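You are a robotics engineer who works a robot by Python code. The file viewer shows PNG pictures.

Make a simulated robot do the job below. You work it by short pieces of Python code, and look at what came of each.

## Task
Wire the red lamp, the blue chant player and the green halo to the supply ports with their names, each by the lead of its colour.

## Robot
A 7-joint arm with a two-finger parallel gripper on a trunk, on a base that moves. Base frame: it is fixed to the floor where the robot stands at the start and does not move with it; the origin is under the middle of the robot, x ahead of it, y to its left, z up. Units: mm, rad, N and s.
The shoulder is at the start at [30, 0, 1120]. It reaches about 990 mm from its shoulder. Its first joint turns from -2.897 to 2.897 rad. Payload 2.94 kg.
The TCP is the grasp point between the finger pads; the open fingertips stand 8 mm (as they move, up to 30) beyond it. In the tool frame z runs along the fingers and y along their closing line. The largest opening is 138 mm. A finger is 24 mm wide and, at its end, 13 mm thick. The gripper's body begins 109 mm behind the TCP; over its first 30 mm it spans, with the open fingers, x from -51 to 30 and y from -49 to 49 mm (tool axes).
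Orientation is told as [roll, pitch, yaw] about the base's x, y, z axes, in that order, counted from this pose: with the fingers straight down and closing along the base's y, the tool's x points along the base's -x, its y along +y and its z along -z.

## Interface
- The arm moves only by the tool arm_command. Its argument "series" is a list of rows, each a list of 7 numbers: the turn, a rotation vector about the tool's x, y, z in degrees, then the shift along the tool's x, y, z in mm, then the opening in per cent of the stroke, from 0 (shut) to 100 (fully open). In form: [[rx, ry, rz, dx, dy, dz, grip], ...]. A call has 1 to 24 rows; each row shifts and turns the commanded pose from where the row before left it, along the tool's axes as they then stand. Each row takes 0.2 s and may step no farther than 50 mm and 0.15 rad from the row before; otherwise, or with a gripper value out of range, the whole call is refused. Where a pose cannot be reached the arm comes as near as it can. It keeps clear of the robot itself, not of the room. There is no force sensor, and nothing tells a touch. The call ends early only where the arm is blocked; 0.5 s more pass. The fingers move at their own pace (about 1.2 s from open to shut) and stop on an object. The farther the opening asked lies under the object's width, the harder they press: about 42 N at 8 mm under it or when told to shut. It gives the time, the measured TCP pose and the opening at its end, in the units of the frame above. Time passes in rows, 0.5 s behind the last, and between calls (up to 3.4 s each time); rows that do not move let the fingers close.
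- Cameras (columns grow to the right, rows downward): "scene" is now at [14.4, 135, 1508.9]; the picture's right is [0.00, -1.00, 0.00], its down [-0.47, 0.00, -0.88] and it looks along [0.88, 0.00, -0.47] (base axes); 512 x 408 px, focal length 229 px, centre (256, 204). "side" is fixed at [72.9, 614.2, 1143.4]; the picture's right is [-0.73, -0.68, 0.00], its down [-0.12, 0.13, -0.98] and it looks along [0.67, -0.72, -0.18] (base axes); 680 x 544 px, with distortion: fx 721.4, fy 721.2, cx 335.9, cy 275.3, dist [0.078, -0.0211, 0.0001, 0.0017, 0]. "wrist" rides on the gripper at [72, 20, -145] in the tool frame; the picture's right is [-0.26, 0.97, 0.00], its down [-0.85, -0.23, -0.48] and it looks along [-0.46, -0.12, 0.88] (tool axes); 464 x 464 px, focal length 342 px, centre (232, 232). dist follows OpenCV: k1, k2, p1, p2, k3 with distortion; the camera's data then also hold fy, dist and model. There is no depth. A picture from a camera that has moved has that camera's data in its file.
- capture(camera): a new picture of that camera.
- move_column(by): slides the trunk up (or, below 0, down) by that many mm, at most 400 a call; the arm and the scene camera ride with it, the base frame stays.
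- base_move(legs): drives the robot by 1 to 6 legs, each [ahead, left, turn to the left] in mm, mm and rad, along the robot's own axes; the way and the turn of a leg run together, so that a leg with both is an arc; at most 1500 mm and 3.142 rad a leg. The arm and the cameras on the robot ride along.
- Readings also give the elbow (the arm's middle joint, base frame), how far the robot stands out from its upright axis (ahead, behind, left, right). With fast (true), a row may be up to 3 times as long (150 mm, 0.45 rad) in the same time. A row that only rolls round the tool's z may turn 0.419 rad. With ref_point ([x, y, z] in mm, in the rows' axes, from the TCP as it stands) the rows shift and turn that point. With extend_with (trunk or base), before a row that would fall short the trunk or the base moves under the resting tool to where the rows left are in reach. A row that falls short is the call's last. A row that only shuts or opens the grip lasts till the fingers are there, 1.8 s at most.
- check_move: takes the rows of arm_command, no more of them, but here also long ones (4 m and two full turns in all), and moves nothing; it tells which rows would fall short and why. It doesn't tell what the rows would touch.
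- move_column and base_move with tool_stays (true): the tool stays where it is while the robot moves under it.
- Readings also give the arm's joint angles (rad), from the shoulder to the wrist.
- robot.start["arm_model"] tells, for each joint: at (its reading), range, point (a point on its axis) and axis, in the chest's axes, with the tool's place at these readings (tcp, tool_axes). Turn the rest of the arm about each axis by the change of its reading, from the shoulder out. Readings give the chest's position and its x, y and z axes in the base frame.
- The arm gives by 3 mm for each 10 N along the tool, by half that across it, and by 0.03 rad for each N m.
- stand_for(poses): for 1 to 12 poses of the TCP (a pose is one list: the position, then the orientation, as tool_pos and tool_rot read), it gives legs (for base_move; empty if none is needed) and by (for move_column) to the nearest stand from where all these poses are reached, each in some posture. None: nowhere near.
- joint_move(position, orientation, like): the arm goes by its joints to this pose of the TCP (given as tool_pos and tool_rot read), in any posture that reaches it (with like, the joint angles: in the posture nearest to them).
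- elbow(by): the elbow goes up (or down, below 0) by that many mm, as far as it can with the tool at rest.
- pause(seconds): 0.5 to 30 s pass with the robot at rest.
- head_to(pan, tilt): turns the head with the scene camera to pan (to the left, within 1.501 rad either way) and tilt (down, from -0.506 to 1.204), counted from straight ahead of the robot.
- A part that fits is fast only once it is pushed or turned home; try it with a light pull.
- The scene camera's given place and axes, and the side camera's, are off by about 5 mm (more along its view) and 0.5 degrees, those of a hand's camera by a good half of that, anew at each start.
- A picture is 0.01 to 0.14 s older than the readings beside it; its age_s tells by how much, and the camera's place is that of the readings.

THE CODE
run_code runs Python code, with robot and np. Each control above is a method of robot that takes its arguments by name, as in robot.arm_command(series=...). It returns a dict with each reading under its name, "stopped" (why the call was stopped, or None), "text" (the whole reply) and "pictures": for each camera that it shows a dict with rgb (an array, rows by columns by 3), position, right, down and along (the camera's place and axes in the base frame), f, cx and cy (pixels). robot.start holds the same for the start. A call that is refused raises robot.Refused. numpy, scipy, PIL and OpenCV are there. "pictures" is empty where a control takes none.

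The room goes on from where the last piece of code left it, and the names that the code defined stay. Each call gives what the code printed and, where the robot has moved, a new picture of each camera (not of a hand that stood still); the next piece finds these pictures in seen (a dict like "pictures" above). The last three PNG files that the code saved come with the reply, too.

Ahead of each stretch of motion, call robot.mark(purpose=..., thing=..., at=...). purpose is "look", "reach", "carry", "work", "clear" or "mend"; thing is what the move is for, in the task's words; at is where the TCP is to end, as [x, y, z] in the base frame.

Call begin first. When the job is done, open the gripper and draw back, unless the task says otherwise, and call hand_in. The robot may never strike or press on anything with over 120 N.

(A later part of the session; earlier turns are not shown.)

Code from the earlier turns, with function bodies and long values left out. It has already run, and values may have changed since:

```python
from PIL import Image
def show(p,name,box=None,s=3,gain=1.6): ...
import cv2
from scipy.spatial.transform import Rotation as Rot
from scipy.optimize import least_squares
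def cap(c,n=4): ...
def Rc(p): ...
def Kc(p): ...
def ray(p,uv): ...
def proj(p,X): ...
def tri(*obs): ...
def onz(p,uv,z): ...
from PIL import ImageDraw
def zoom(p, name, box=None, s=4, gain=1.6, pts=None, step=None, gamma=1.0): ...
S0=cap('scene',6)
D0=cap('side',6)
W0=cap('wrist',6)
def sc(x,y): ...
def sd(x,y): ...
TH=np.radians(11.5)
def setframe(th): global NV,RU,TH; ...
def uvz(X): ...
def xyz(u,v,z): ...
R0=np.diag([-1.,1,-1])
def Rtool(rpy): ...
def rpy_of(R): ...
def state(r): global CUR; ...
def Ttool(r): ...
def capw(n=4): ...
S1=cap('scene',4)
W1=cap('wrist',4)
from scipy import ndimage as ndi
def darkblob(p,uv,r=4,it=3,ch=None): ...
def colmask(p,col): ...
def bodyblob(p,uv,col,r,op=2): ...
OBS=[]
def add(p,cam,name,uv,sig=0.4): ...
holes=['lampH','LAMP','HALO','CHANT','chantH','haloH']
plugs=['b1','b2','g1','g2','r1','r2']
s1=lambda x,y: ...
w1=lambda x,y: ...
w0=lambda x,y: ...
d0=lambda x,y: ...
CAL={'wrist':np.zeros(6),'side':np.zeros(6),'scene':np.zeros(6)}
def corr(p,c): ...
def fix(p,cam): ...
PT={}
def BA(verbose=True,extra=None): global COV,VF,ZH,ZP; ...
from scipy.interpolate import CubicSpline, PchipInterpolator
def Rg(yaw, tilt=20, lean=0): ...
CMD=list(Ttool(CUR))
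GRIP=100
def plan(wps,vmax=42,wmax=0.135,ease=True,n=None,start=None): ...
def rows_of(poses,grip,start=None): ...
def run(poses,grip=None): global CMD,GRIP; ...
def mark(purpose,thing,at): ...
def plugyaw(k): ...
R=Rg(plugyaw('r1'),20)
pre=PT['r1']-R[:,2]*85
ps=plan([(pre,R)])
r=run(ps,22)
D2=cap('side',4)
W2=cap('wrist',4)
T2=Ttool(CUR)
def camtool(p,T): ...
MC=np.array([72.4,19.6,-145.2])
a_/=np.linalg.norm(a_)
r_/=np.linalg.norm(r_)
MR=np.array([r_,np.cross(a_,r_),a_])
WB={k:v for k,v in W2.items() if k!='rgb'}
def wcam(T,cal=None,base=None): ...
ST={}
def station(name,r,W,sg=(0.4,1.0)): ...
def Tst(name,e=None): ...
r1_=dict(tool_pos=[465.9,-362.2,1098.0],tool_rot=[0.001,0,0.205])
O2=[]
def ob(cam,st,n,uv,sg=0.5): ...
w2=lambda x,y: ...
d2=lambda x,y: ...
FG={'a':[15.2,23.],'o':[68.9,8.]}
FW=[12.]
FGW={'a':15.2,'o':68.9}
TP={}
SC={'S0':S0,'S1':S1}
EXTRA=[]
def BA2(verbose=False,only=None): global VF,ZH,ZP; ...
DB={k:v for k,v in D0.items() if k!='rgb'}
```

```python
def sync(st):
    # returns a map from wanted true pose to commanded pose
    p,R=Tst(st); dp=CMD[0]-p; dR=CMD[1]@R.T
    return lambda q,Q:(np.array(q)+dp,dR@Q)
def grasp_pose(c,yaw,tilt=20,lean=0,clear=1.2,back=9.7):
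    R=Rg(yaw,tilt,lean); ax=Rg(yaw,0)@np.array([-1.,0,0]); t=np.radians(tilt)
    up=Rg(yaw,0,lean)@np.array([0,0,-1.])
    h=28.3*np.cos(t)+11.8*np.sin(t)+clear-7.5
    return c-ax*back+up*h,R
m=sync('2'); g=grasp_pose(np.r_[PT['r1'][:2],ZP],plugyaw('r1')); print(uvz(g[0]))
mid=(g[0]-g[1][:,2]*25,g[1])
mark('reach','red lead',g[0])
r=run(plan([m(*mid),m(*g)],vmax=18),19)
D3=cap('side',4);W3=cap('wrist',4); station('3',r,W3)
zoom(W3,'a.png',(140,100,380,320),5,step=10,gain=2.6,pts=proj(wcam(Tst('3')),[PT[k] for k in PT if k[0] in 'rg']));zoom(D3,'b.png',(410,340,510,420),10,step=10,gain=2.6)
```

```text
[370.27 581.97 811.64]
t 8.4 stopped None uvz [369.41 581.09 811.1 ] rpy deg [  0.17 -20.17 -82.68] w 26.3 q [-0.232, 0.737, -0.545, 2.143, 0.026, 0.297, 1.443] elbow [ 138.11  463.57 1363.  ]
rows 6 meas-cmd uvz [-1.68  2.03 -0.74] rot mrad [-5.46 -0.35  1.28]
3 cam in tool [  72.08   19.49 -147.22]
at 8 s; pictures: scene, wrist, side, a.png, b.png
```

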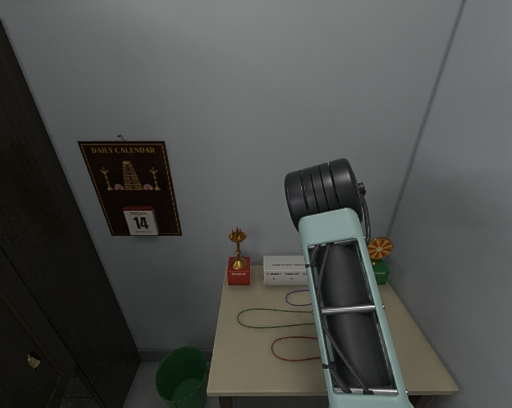

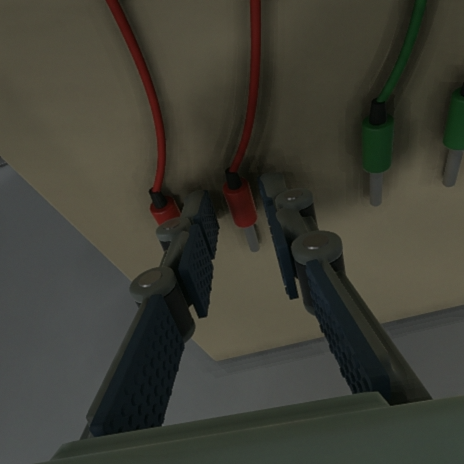

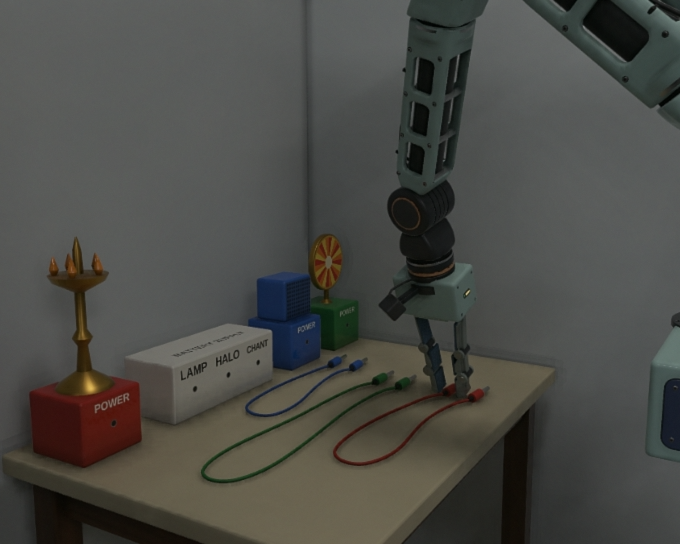

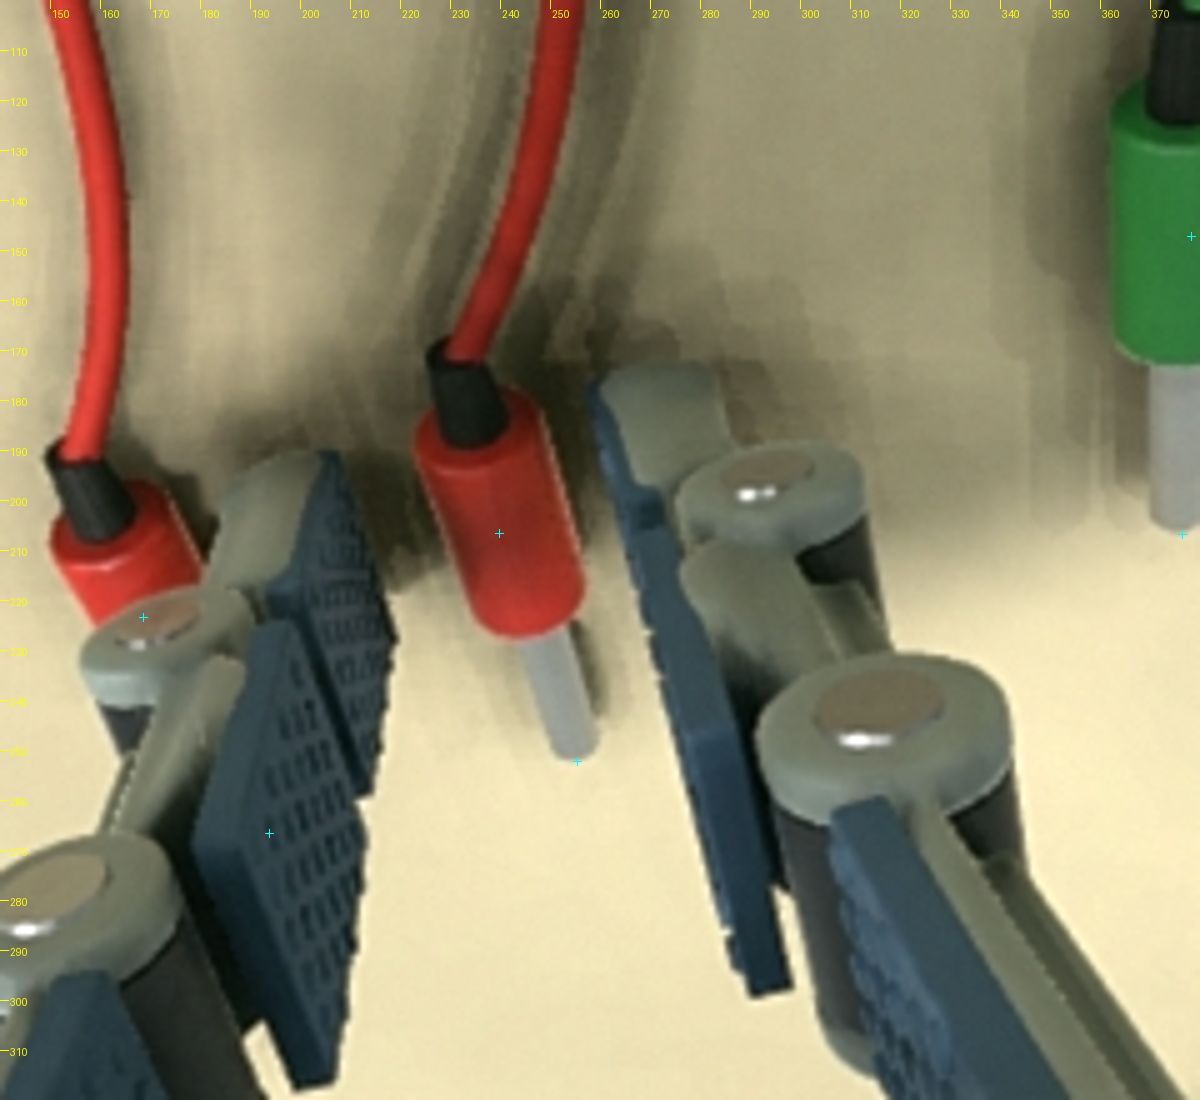

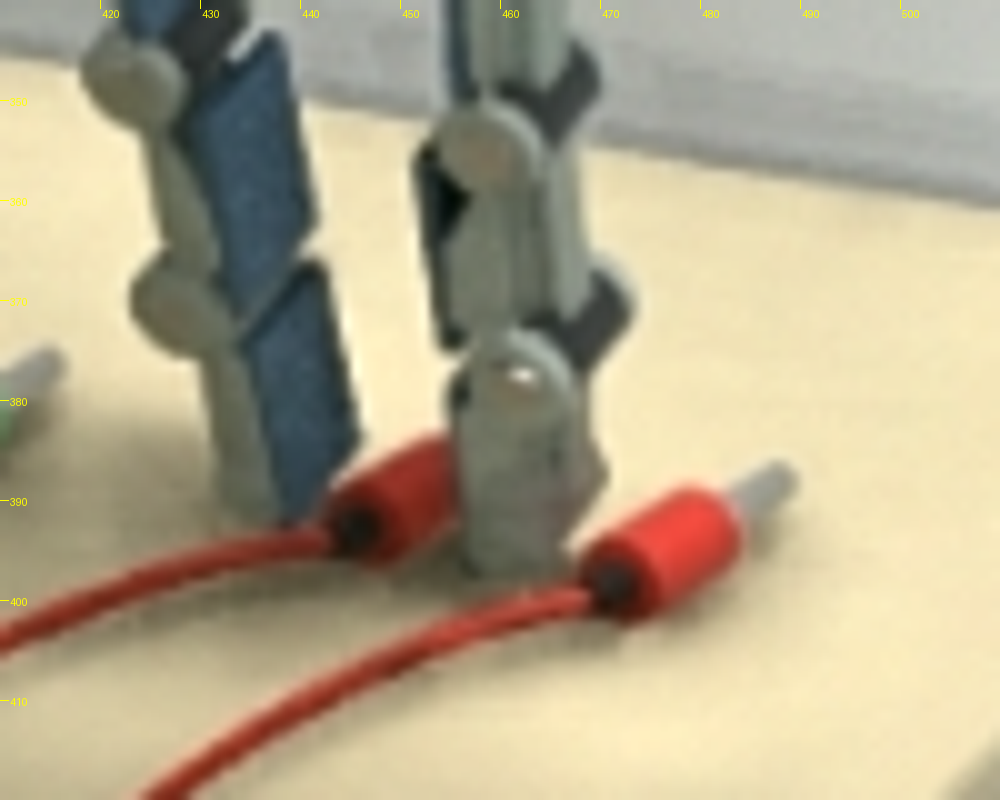

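```python
from scipy.spatial import ConvexHull
PG=dict(rb=7.5,Lb=28.,rp=3.3,Lp=28.,ch=1.0)
def basis(a):
    a=a/np.linalg.norm(a); e1=np.cross(a,[0.13,0.21,0.97]); e1/=np.linalg.norm(e1); return a,e1,np.cross(a,e1)
ANG=np.linspace(0,2*np.pi,48,endpoint=False)
def circ(c,a,r):
    a,e1,e2=basis(a); return c+r*(np.outer(np.cos(ANG),e1)+np.outer(np.sin(ANG),e2))
def parts(c,a,G=None):
    G=G or PG; a=a/np.linalg.norm(a); h=G['Lb']/2
    body=np.r_[circ(c-a*h,a,G['rb']-.7),circ(c-a*(h-.7),a,G['rb']),circ(c+a*(h-.7),a,G['rb']),circ(c+a*h,a,G['rb']-.7)]
    pin=np.r_[circ(c+a*h,a,G['rp']),circ(c+a*(h+G['Lp']-G['ch']),a,G['rp']),circ(c+a*(h+G['Lp']),a,G['rp']-G['ch'])]
    return body,pin
def hull(q,X):
    uv=proj(q,X); return uv[ConvexHull(uv).vertices]
def overlay(p,name,box,s,polys=(),pts=None,gain=2.6,gamma=1.0,step=10):
    im=zoom(p,None,box,s,gain,pts,step,gamma); d=ImageDraw.Draw(im); box=[int(round(b)) for b in box]
    for pl in polys:
        q=[((u-box[0])*s,(v-box[1])*s) for u,v in pl]; d.line(q+q[:1],fill=(0,255,255),width=1)
    if name: im.save(name)
    return im
def samp(img,uv): return np.stack([ndi.map_coordinates(img[...,k],[uv[...,1]-.5,uv[...,0]-.5],order=1,mode='nearest') for k in range(3)],-1)
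def contour(h,step=1.5):
    e=np.roll(h,-1,0)-h; L=np.linalg.norm(e,axis=1); S=np.r_[0,np.cumsum(L)]; s=np.arange(0,S[-1],step); i=np.searchsorted(S,s,'right')-1
    t=e[i]/L[i,None]; return h[i]+t*(s-S[i])[:,None],np.c_[t[:,1],-t[:,0]]
def inside(h,uv,m=0): return np.array([cv2.pointPolygonTest(h.astype(np.float32),(float(u),float(v)),True)>-m for u,v in uv])
def edges(img,pts,nr,rng=3.):
    t=np.arange(-rng-1,rng+1.01,.25); tg=np.c_[-nr[:,1],nr[:,0]]
    c=sum(samp(img,pts[:,None]+t[None,:,None]*nr[:,None]+o*tg[:,None]) for o in (-.7,0,.7))/3
    g=np.linalg.norm(c[:,4:]-c[:,:-4],axis=2); tt=t[2:-2]; g2=g*np.exp(-tt**2/(2*(rng*1.2)**2)); j=g2.argmax(1); out=[]
    for gi,ji in zip(g,j):
        a,b=max(ji-4,0),min(ji+5,len(tt)); w=np.clip(gi[a:b]-.6*gi[ji],0,None); out.append((w*tt[a:b]).sum()/(w.sum()+1e-9))
    return pts+np.array(out)[:,None]*nr,g.max(1)
def support(q,X,nr): return (proj(q,X)@nr.T).max(0)
def plug_edges(p,q,c,a,rng=3,excl=(),rear=False,minc=4):
    b,n=parts(c,a); hb,hp=hull(q,b),hull(q,n); a=a/np.linalg.norm(a)
    hr=hull(q,np.r_[circ(c-a*PG['Lb']/2,a,4.6),circ(c-a*(PG['Lb']/2+12),a,4.2)]); out=[]
    for k,h in enumerate((hb,hp)):
        pts,nr=contour(h); ok=~inside(hr,pts,2)
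        if k==1: ok&=~inside(hb,pts,2.5)
        for e in excl: ok&=~inside(e,pts,1.0)
        ok&=(pts>5).all(1)&(pts<np.array(p['rgb'].shape[1::-1])-5).all(1)
        if ok.sum()==0: out.append((pts[ok],nr[ok])); continue
        e,g=edges(p['rgb'],pts[ok],nr[ok],rng); out.append((e[g>minc],nr[ok][g>minc]))
    return out
def plug_res(q,c,a,E,G=None):
    return np.concatenate([support(q,X,nr)-(e*nr).sum(1) for X,(e,nr) in zip(parts(c,a,G),E) if len(e)])
def axis_of(yaw,pitch=0): return Rg(yaw,pitch)@np.array([-1.,0,0])
views=[('2','r1'),('2','g1'),('2','g2'),('3','r1'),('3','g2')]
x=np.r_[np.ravel([[*PT[k][:2],plugyaw(k)] for s,k in views]),[PG[k] for k in ('rb','Lb','rp','Lp','ch')]]
for it,rng in enumerate((3,2,1.5)):
    EE=[plug_edges(ST[s]['W'],wcam(Tst(s)),np.r_[x[3*i:3*i+2],ZP],axis_of(x[3*i+2]),rng) for i,(s,k) in enumerate(views)]
    def f(x):
        G=dict(zip(('rb','Lb','rp','Lp','ch'),x[-5:]))
        return np.concatenate([plug_res(wcam(Tst(s)),np.r_[x[3*i:3*i+2],ZP],axis_of(x[3*i+2]),EE[i],G) for i,(s,k) in enumerate(views)])
    so=least_squares(f,x,loss='soft_l1',f_scale=.3); x=so.x; PG.update(zip(('rb','Lb','rp','Lp','ch'),x[-5:]))
print(PG,np.std(so.fun))
for i,(s,k) in enumerate(views): print(s,k,uvz(np.r_[x[3*i:3*i+2],ZP]),x[3*i+2])
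q=wcam(Tst('3')); pol=[hull(q,X) for i in (3,4) for X in parts(np.r_[x[3*i:3*i+2],ZP],axis_of(x[3*i+2]))]
overlay(W3,'a.png',(200,100,410,270),6,pol)
XV=x.copy()
```

```text
{'rb': np.float64(6.519854846549134), 'Lb': np.float64(26.226513847741895), 'rp': np.float64(3.013933299027757), 'Lp': np.float64(30.245506252553596), 'ch': np.float64(3.3278519585103417)} 0.3699014228358432
2 r1 [379.51 581.78 787.31] -95.2060455324016
2 g1 [371.82 693.5  787.31] -92.66311567875152
2 g2 [369.72 654.19 787.31] -92.67600303303975
3 r1 [377.62 582.5  787.31] -95.46339969701732
3 g2 [367.97 653.65 787.31] -92.49973296370501
at 8 s; pictures: a.png
```

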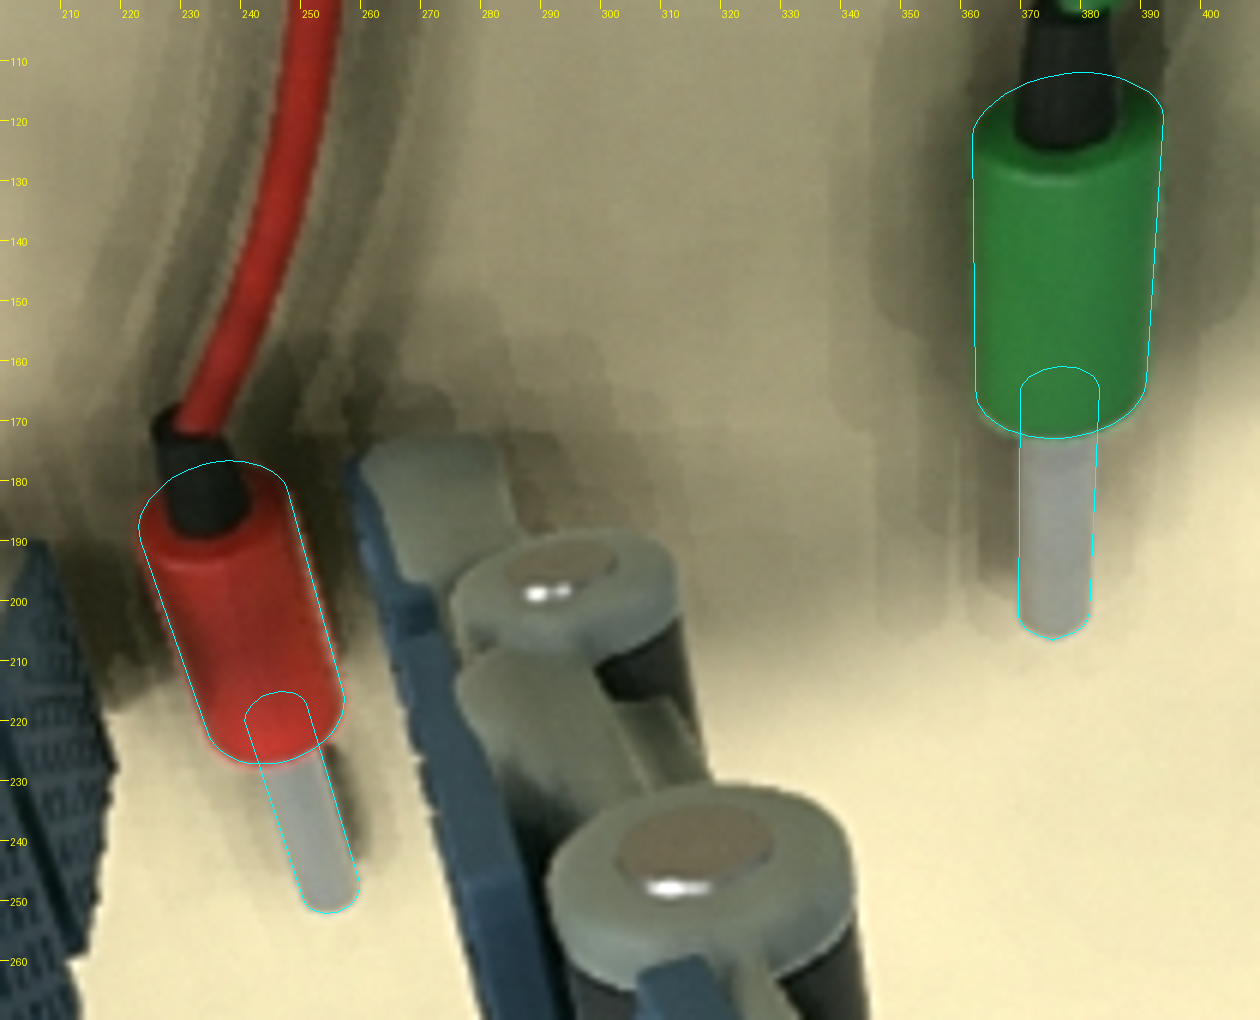

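```python
def parts(c,a,G=None):
    G=G or PG; a=a/np.linalg.norm(a); h=G['Lb']/2
    body=np.r_[circ(c-a*h,a,G['rb']-.7),circ(c-a*(h-.7),a,G['rb']),circ(c+a*(h-.7),a,G['rb']),circ(c+a*h,a,G['rb']-.7)]
    pin=np.r_[circ(c+a*h,a,G['rp']),circ(c+a*(h+G['Lp']-G['ch']),a,G['rp']),circ(c+a*(h+G['Lp']),a,G['rt'])]
    return body,pin
PG.update(Lp=29,ch=2,rt=1.8); keys=('rb','Lb','rp','Lp','ch','rt')
x=np.r_[XV[:15],[PG[k] for k in keys]]
for it,rng in enumerate((2,1.5)):
    EE=[plug_edges(ST[s]['W'],wcam(Tst(s)),np.r_[x[3*i:3*i+2],ZP],axis_of(x[3*i+2]),rng) for i,(s,k) in enumerate(views)]
    def f(x):
        G=dict(zip(keys,x[-6:]))
        return np.concatenate([plug_res(wcam(Tst(s)),np.r_[x[3*i:3*i+2],ZP],axis_of(x[3*i+2]),EE[i],G) for i,(s,k) in enumerate(views)]+[[(G['ch']-2)/3,(G['rt']-1.8)/3]])
    so=least_squares(f,x,loss='soft_l1',f_scale=.3); x=so.x; PG.update(zip(keys,x[-6:]))
print(PG,np.std(so.fun))
O2[:]=[o for o in O2 if not(o[0]=='wrist' and o[1] in '23' and o[2][0] in 'rg')]
for i,(s,k) in enumerate(views):
    c=np.r_[x[3*i:3*i+2],ZP]; q=wcam(Tst(s)); ob('wrist',s,k,proj(q,c)[0],.25); ob('wrist',s,k+'t',proj(q,c+axis_of(x[3*i+2])*(PG['Lb']/2+PG['Lp']))[0],.3)
w3=lambda x,y:(140+x/5,100+y/5); d3=lambda x,y:(410+x/10,340+y/10)
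FG['b']=[13.15,28.]; FGW['b']=13.15
ob('wrist','3','@b+-',w3(333,452),.6);ob('wrist','3','@b--',w3(398,640),.6);ob('wrist','3','@b++',w3(586,386),.6);ob('side','3','@b-+',d3(362,440),.6);ob('side','3','@b+-',d3(462,573),.8)
for s in '123': ST[s]['sg']=(0.7,1.2)
BA2(4)
p,R=Tst('3'); print('plug in tool',R.T@(PT['r1']-p),R.T@(PT['r1t']-p))
for sx in (1,-1):
    for sy in (1,-1): print('corner',sx,sy,uvz(p+R@np.array([sx*FW[0],sy*FG['b'][0],FG['b'][1]])-PT['r1']))
```

```text
{'rb': np.float64(6.545635821663269), 'Lb': np.float64(26.171607141766497), 'rp': np.float64(3.0330809216511847), 'Lp': np.float64(28.84401400890518), 'ch': np.float64(1.9197563315188628), 'rt': np.float64(1.5796939812171977)} 0.40003168646954185
cost 20.4 283 TH 12.07 VF,ZH,ZP,fw [844.64 817.75 785.97  11.74] sd [2.81 1.41 1.28 1.03 0.14]
{'wrist': array([-2.01, -0.63,  3.66, -3.29,  5.56, -0.13]), 'side': array([-1.56,  1.7 ,  1.9 , -1.31,  1.07,  0.96]), 'scene': array([-2.22,  3.57, -6.16,  4.02, -0.9 , -0.36])} [0.42 0.44 0.97 1.67 2.09 1.72]
fingers {'a': array([15.68, 28.46]), 'o': array([69.36,  7.68]), 'b': array([13.6 , 27.96])}
CHANT [260.02 844.61 817.74] [1.16 1.04 1.28]
HALO [190.   844.64 817.74] [1.18 1.1  1.28]
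LAMP [119.62 844.64 817.75] [1.27 1.24 1.28]
b1 [411.41 799.61 786.  ] [1.32 1.11 1.08]
b1t [453.54 802.09 785.89] [1.6  1.3  1.23]
b2 [414.06 760.42 785.97] [1.21 1.06 1.08]
b2t [456.85 762.72 785.78] [1.5  1.26 1.22]
chantH [395.35 844.63 817.75] [1.22 1.02 1.28]
g1 [371.81 694.   786.12] [0.8  0.79 1.08]
g1t [414.25 692.37 785.79] [0.84 0.92 1.15]
g2 [369.75 654.49 786.01] [0.65 0.74 1.06]
g2t [412.56 652.69 785.62] [0.68 0.88 1.11]
haloH [530.76 844.67 817.74] [1.39 1.13 1.28]
lampH [-20.6  844.66 817.76] [1.46 1.42 1.28]
r1 [379.64 581.96 785.93] [0.49 0.7  1.02]
r1t [422.11 577.79 785.72] [0.51 0.82 1.03]
r2 [375.94 541.31 786.05] [0.71 0.77 1.06]
r2t [418.69 537.28 785.78] [0.88 0.92 1.15]
{'0': [0.0, 0.1, 0.0, 0.0, -0.1, 0.2], '1': [0.2, -0.5, -0.2, -0.4, 0.2, -0.3], '2': [-0.0, 0.4, -0.4, -0.2, 0.1, 0.1], '3': [-0.1, -0.1, 0.7, 0.2, -0.1, 0.1]}
('side', '2', {'@a++': [0.5, 0.2], '@a-+': [-0.1, 0.2], '@a+-': [-0.4, -0.4]})
('side', '1', {'@o+-': [-0.4, -0.1], '@o--': [0.5, 0.4]})
('wrist', '3', {'r1': [-0.2, 0.2], 'r1t': [0.1, -0.1], 'g2': [0.2, 0.1], 'g2t': [0.0, -0.1], '@b+-': [0.3, -0.4], '@b--': [-0.3, 0.1], '@b++': [-0.1, -0.1]})
('side', '3', {'@b-+': [0.2, -0.4], '@b+-': [0.0, -0.7]})
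plug in tool [-0.49  1.8  28.75] [-40.5    1.19  43.6 ]
corner 1 1 [-10.74  12.75  -3.42]
corner 1 -1 [-13.   -14.36  -3.53]
corner -1 1 [11.24 10.88  4.65]
corner -1 -1 [  8.98 -16.23   4.54]
at 8 s; pictures: none, as the robot has not moved
```

```python
q=CMD[0]+CMD[1][:,1]*1.8+np.array([0,0,-2.8])
mark('reach','red lead',q)
r=run([(q,CMD[1])]*3,[19,19,0])
D4=cap('side',4);W4=cap('wrist',4); station('4',r,W4,(0.7,1.2))
zoom(W4,'a.png',(170,130,330,290),7,step=10,gain=3);zoom(D4,'b.png',(410,340,510,420),10,step=10,gain=2.6)
```

```text
t 9.8 stopped None uvz [370.14 581.87 810.3 ] rpy deg [  0.   -19.88 -82.56] w 14.1 q [-0.223, 0.744, -0.538, 2.133, 0.028, 0.302, 1.436] elbow [ 142.95  465.3  1367.4 ]
rows 3 meas-cmd uvz [-1.06  0.99  1.25] rot mrad [-0.86  3.08  2.26]
4 cam in tool [  72.32   19.37 -145.47]
at 10 s; pictures: scene, wrist, side, a.png, b.png
```

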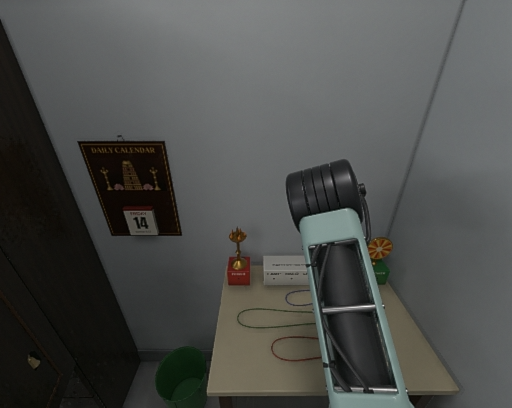

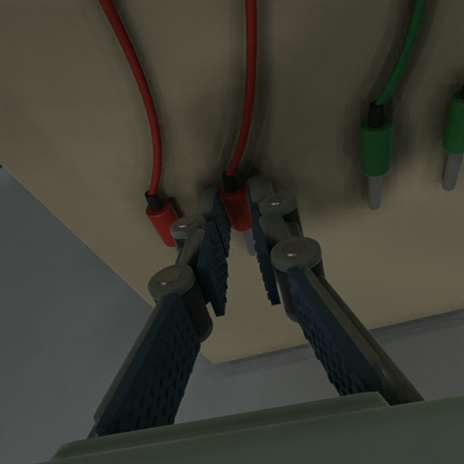

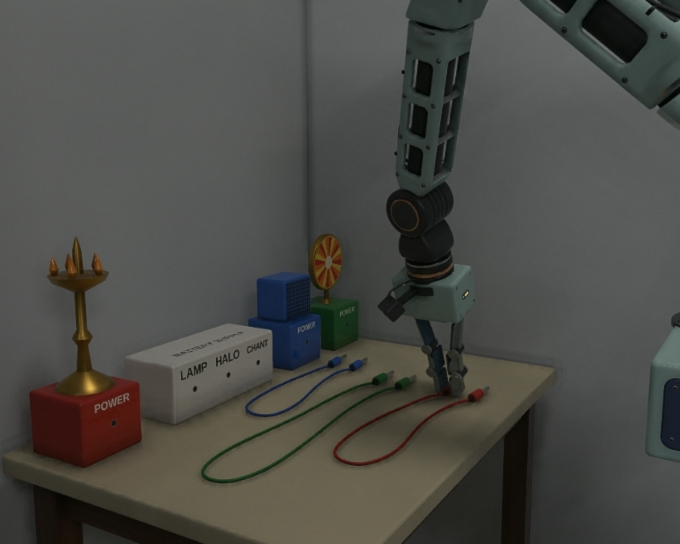

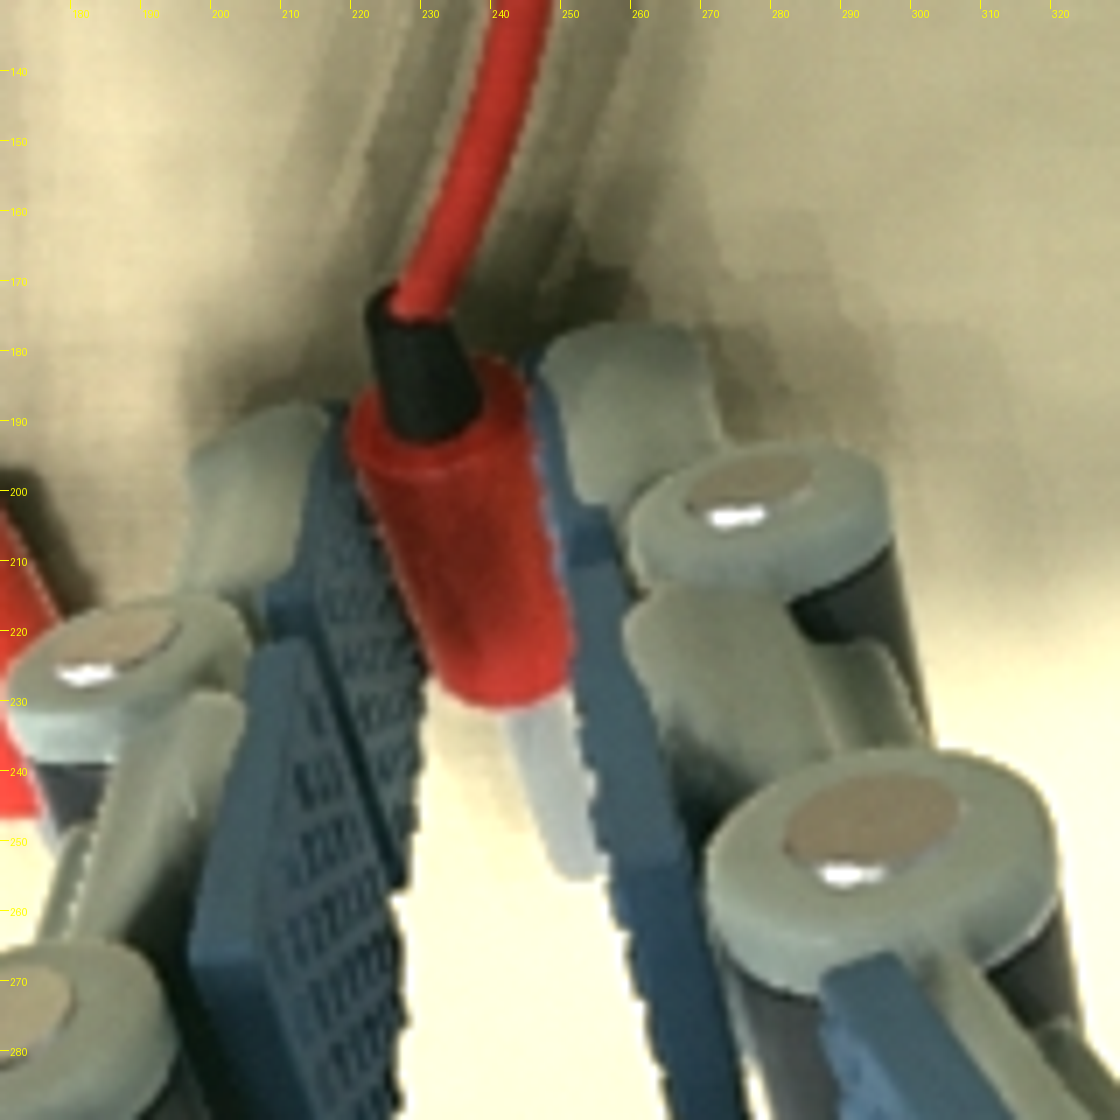

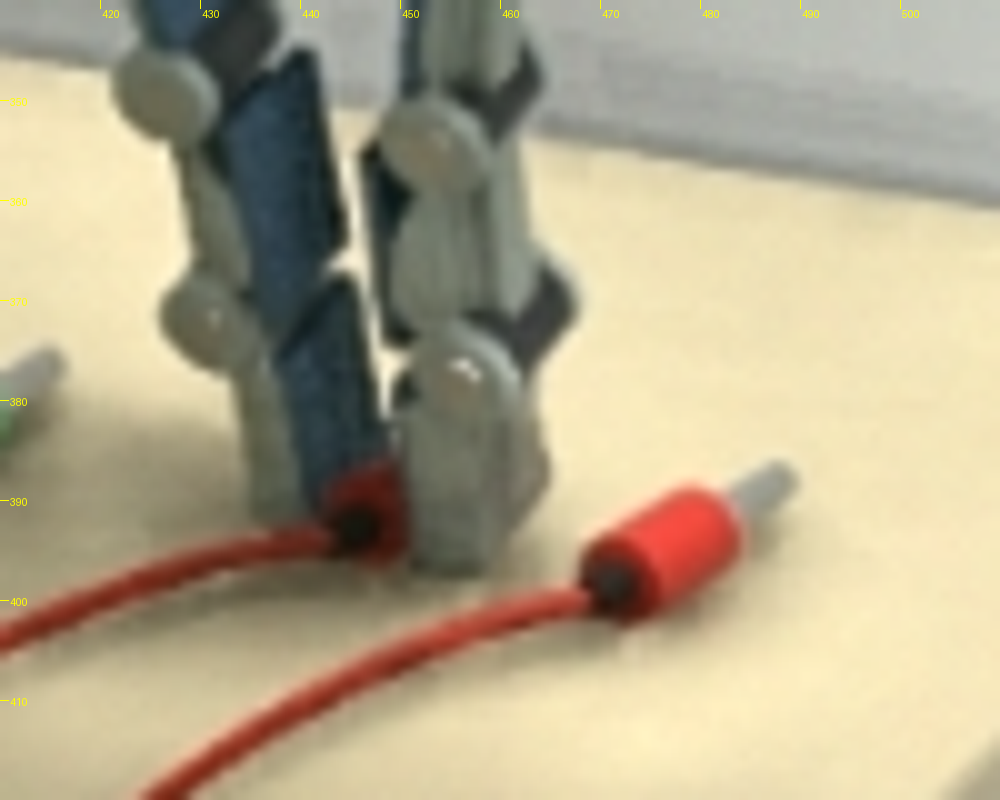

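```python
TI=(np.zeros(3),np.eye(3))
FEX=[np.array([(244.5,176),(247,205),(251,232),(255.5,255),(263,290),(300,290),(300,176)],float),np.array([(218,186),(224,205),(230,226),(226,290),(190,290),(190,186)],float)]
def ax_t(pitch,yaw): 
    t=np.radians(pitch); y=np.radians(yaw); return np.array([-np.cos(t)*np.cos(y),np.sin(y),np.sin(t)*np.cos(y)])
def fit_held(W,x0,prior,sig,excl=FEX,rngs=(3,2,1.5)):
    q=wcam(TI); x=np.array(x0,float)
    for rng in rngs:
        E=plug_edges(W,q,x[:3],ax_t(*x[3:]),rng,excl)
        def f(x): return np.r_[plug_res(q,x[:3],ax_t(*x[3:]),E)/0.8,prior(x)/np.array(sig)]
        so=least_squares(f,x,loss='soft_l1',f_scale=.5); x=so.x
    tip=x[:3]+ax_t(*x[3:])*(PG['Lb']/2+PG['Lp'])
    print('held',x,'tip',tip,'n',[len(e[0]) for e in E],'rms',np.std(so.fun[:-len(sig)])*.8); return x
p,R=Tst('4'); c0=R.T@(PT['r1']-p); print(c0)
H=fit_held(W4,[*c0,20,0],lambda x:np.array([(p+R@x[:3])[2]-ZP,x[3]-20,x[1],x[4]]),[.3,.5,1,2])
q=wcam(TI); overlay(W4,'a.png',(190,150,300,280),8,[hull(q,X) for X in parts(H[:3],ax_t(*H[3:]))]+FEX)
def trace(p,pts,z=782):
    X=np.array([onz(p,q,z) for q in pts]); return np.linalg.norm(np.diff(X,axis=0),axis=1).sum(),np.array([uvz(x) for x in X])
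S1c=fix(S1,'scene')
print('red',trace(S1c,[s1(*q) for q in [(795,655),(740,628),(660,602),(580,588),(490,583),(420,590),(375,608),(358,640),(372,675),(420,698),(480,703),(560,693),(650,684),(720,690),(775,706),(815,725)]])[0])
print('green',trace(S1c,[s1(*q) for q in [(718,488),(660,467),(560,460),(430,455),(300,442),(230,450),(195,468),(188,495),(210,525),(300,540),(450,530),(600,516),(680,523),(733,541)]])[0])
print('blue',trace(S1c,[s1(*q) for q in [(720,366),(650,353),(550,351),(470,358),(437,375),(432,398),(455,420),(500,428),(590,412),(680,397),(745,408)]])[0])
def tip_of(H): return H[:3]+ax_t(*H[3:])*(PG['Lb']/2+PG['Lp'])
def ins_pose(hole,H,gap):
    # true tool pose with the pin along the socket axis and its tip gap mm before the face
    a=ax_t(*H[3:]); y=np.array([0,1.,0]); y-=a*(a@y); y/=np.linalg.norm(y)
    R=np.c_[NV,-RU,np.cross(NV,-RU)]@np.c_[a,y,np.cross(a,y)].T
    return PT[hole]-NV*gap-R@tip_of(H),R
m=sync('3'); dp3=CMD[0]-Tst('4')[0]; print('cmd-true',uvz(dp3))
OFF=xyz(1.0,-1.5,0)
g=ins_pose('lampH',H,14); print(uvz(g[0]),np.degrees(rpy_of(g[1])))
wps=[(CMD[0]+xyz(-8,2,45),CMD[1]),(xyz(200,650,925),Rg(-55)),(xyz(10,735,885),Rg(-8)),(g[0]+OFF,g[1])]
ps=plan(wps,vmax=36); print(len(ps)); print(np.array([uvz(p[0]) for p in ps]))
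print(robot.check_move(series=rows_of(ps,0))['text'])
```

```text
[-0.56  1.07 26.28]
held [-1.4  -0.04 26.44 19.53  0.14] tip [-40.91   0.06  40.46] n [25, 18] rms 0.4321116751755839
red 573.3278653214965
green 778.5265983749475
blue 497.2784333920838
cmd-true [ 1.09 -0.78 -1.4 ]
[-20.67 778.57 842.21] [  0.   -19.53  11.93]
18
[[370.54 581.04 819.15]
 [366.64 582.01 843.11]
 [350.3  587.27 871.44]
 [324.24 597.56 890.13]
 [296.02 609.22 903.69]
 [268.27 620.9  913.46]
 [240.68 632.62 920.42]
 [212.61 644.61 924.47]
 [183.31 656.93 924.63]
 [153.95 668.47 922.43]
 [124.7  679.72 918.58]
 [ 95.5  691.24 913.18]
 [ 66.28 703.67 906.09]
 [ 37.27 717.88 896.89]
 [ 10.44 734.67 885.23]
 [ -7.69 755.22 865.97]
 [-16.39 770.61 849.29]
 [-19.67 777.07 842.21]]
every row is in reach
at 10 s; pictures: scene, wrist, side, a.png
```

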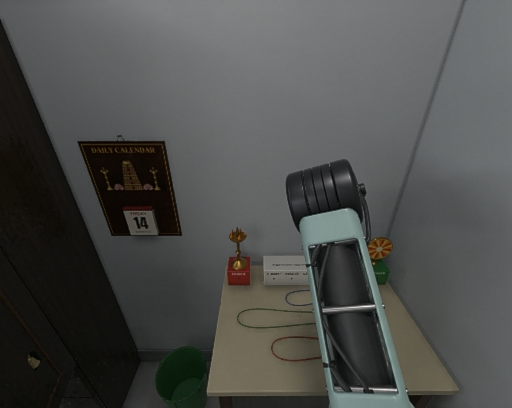

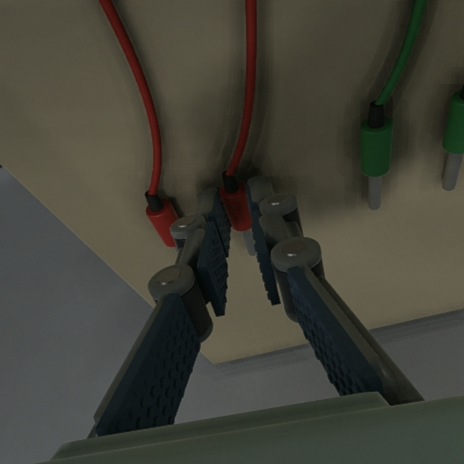

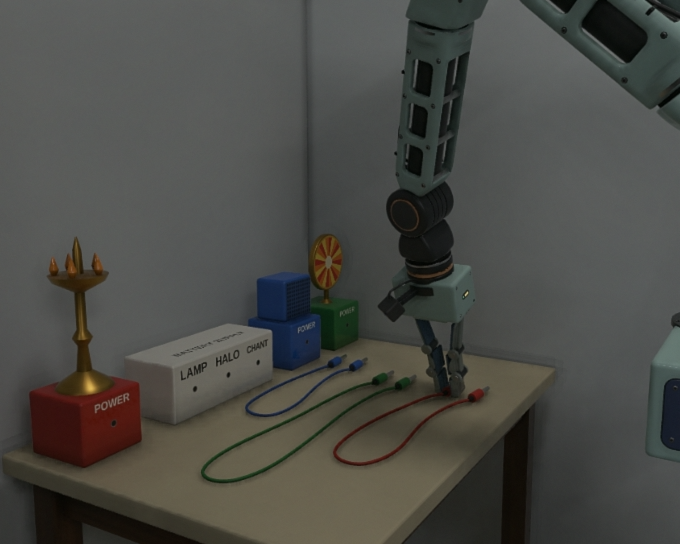

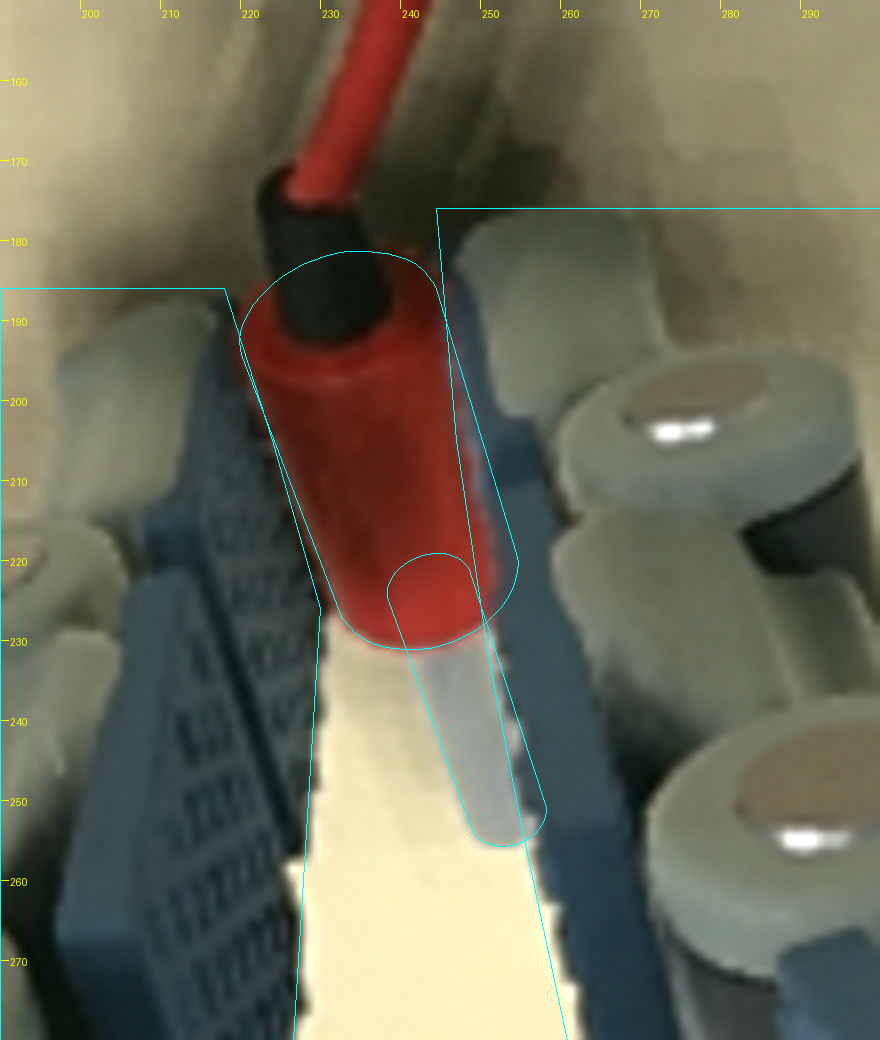

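```python
mark('carry','red lead',g[0])
r=run(ps,0)
D5=cap('side',6);W5=cap('wrist',6); station('5',r,W5,(0.7,1.2))
q=wcam(TI); qs=fix(D5,'side'); p,R=Tst('5')
overlay(W5,'a.png',(190,170,310,300),8,[hull(q,X) for X in parts(H[:3],ax_t(*H[3:]))],pts=proj(wcam(Tst('5')),PT['lampH']),gain=3.5)
overlay(D5,'b.png',(90,380,210,460),10,[hull(qs,X) for X in parts(p+R@H[:3],R@ax_t(*H[3:]))],pts=proj(qs,PT['lampH']))
```

```text
t 13.9 stopped None uvz [-16.07 780.   841.1 ] rpy deg [ -0.06 -19.71  11.92] w 14.1 q [-0.429, 0.789, -0.051, 1.679, -0.264, 0.368, 0.628] elbow [  66.44  459.46 1346.7 ]
rows 18 meas-cmd uvz [ 3.6   2.93 -1.11] rot mrad [-0.28 -3.25 -0.6 ]
5 cam in tool [  72.28   21.46 -146.27]
at 14 s; pictures: scene, wrist, side, a.png, b.png
```

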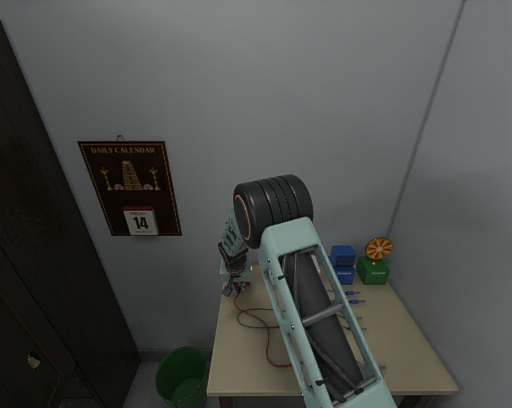

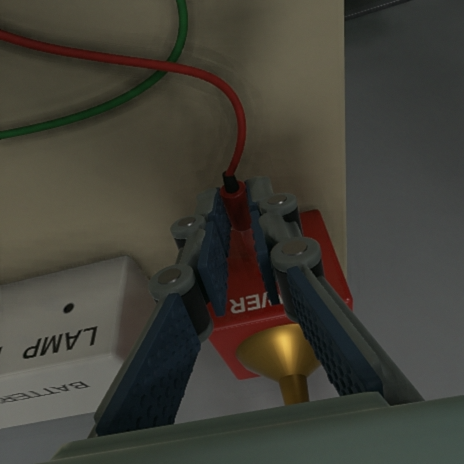

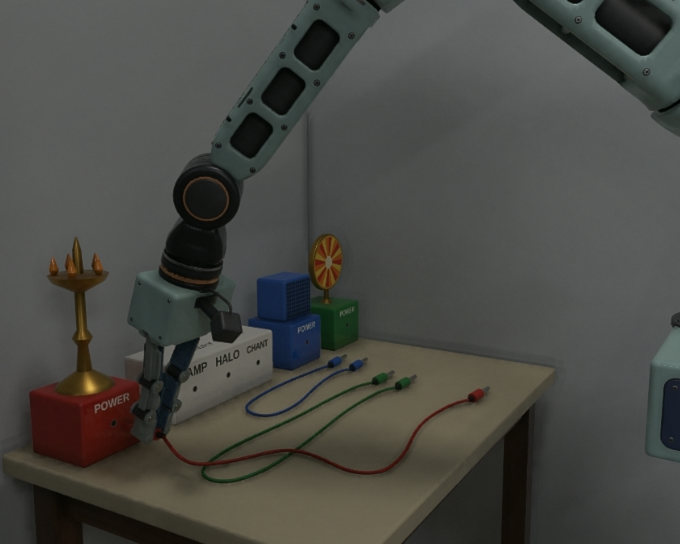

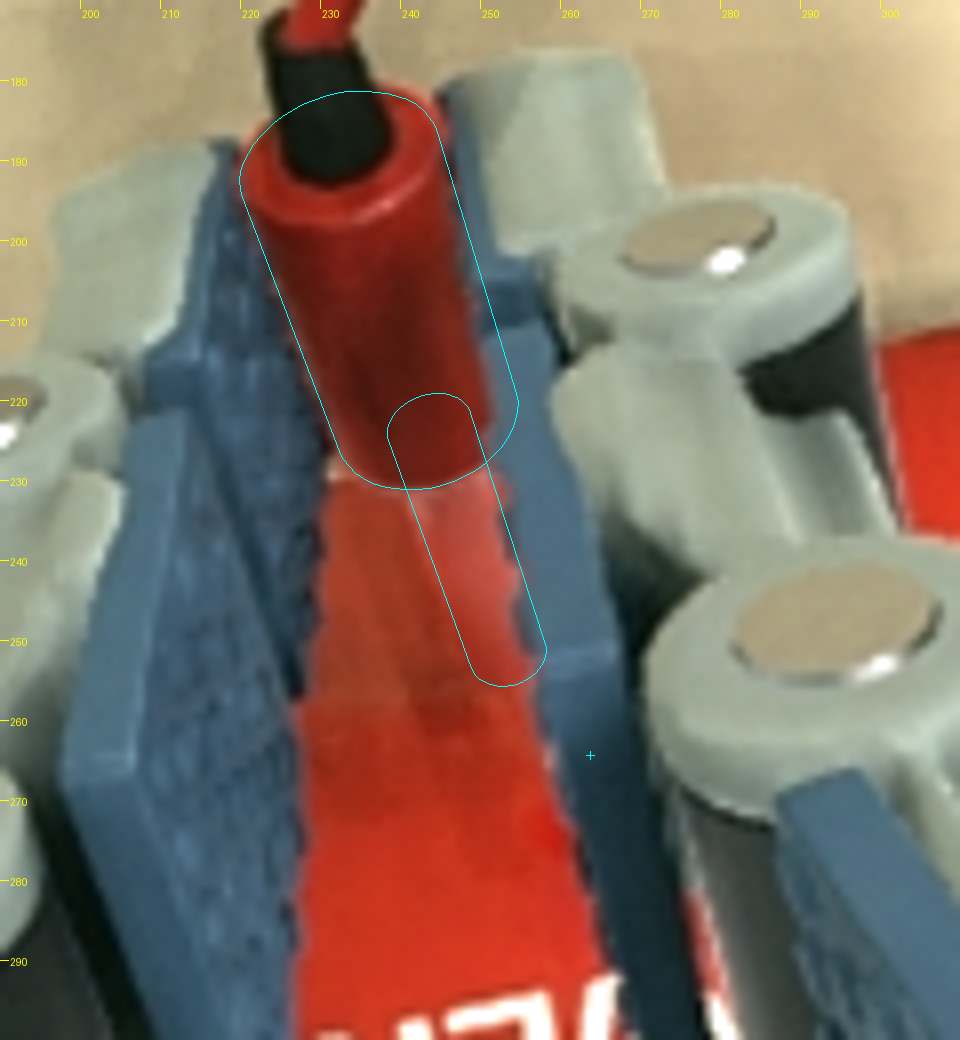

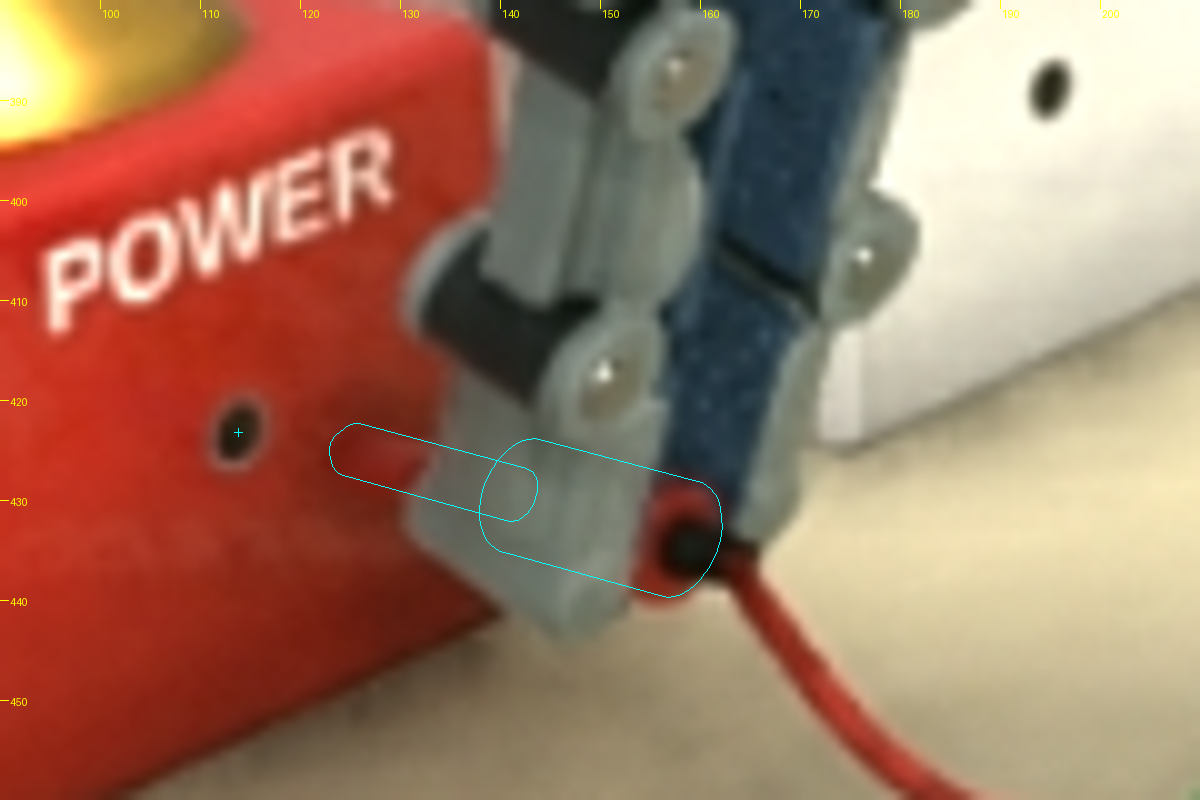

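```python
def stretch(p,box,s,ch=None,lo=1,hi=99,pts=None,polys=(),step=10):
    a=p['rgb'].astype(float); sub=a[box[1]:box[3],box[0]:box[2]]
    if ch is None: l,h=np.percentile(sub,lo,axis=(0,1)),np.percentile(sub,hi,axis=(0,1)); b=(a-l)/(h-l)
    else:
        g=a@np.array(ch,float); sg=g[box[1]:box[3],box[0]:box[2]]; l,h=np.percentile(sg,lo),np.percentile(sg,hi); b=np.repeat(((g-l)/(h-l))[...,None],3,2)
    q=dict(p); q['rgb']=np.clip(b,0,1)*255; return overlay(q,None,box,s,polys,pts,gain=1,step=step)
def side_by(ims,name):
    w=sum(i.width for i in ims); h=max(i.height for i in ims); o=Image.new('RGB',(w,h)); x=0
    for i in ims: o.paste(i,(x,0)); x+=i.width
    o.save(name)
D5=cap('side',12);W5b=cap('wrist',12); ST['5']['W']=W5=W5b
d=dict(D5); d['rgb']=np.clip(128+6*(D5['rgb']-D0['rgb']*np.median(D5['rgb'][400:450,40:100]/D0['rgb'][400:450,40:100])),0,255)
side_by([stretch(D5,(105,410,140,440),16,None,1,70),overlay(d,None,(105,410,140,440),16,gain=1)],'a.png')
side_by([stretch(W5,(225,220,275,280),12,(0,1,1),1,60),stretch(W5,(50,290,90,330),16)],'b.png')
side_by([stretch(D5,(130,370,190,450),11),stretch(D4,(415,335,475,405),11)],'c.png')
```

```text
at 14 s; pictures: a.png, b.png, c.png
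```

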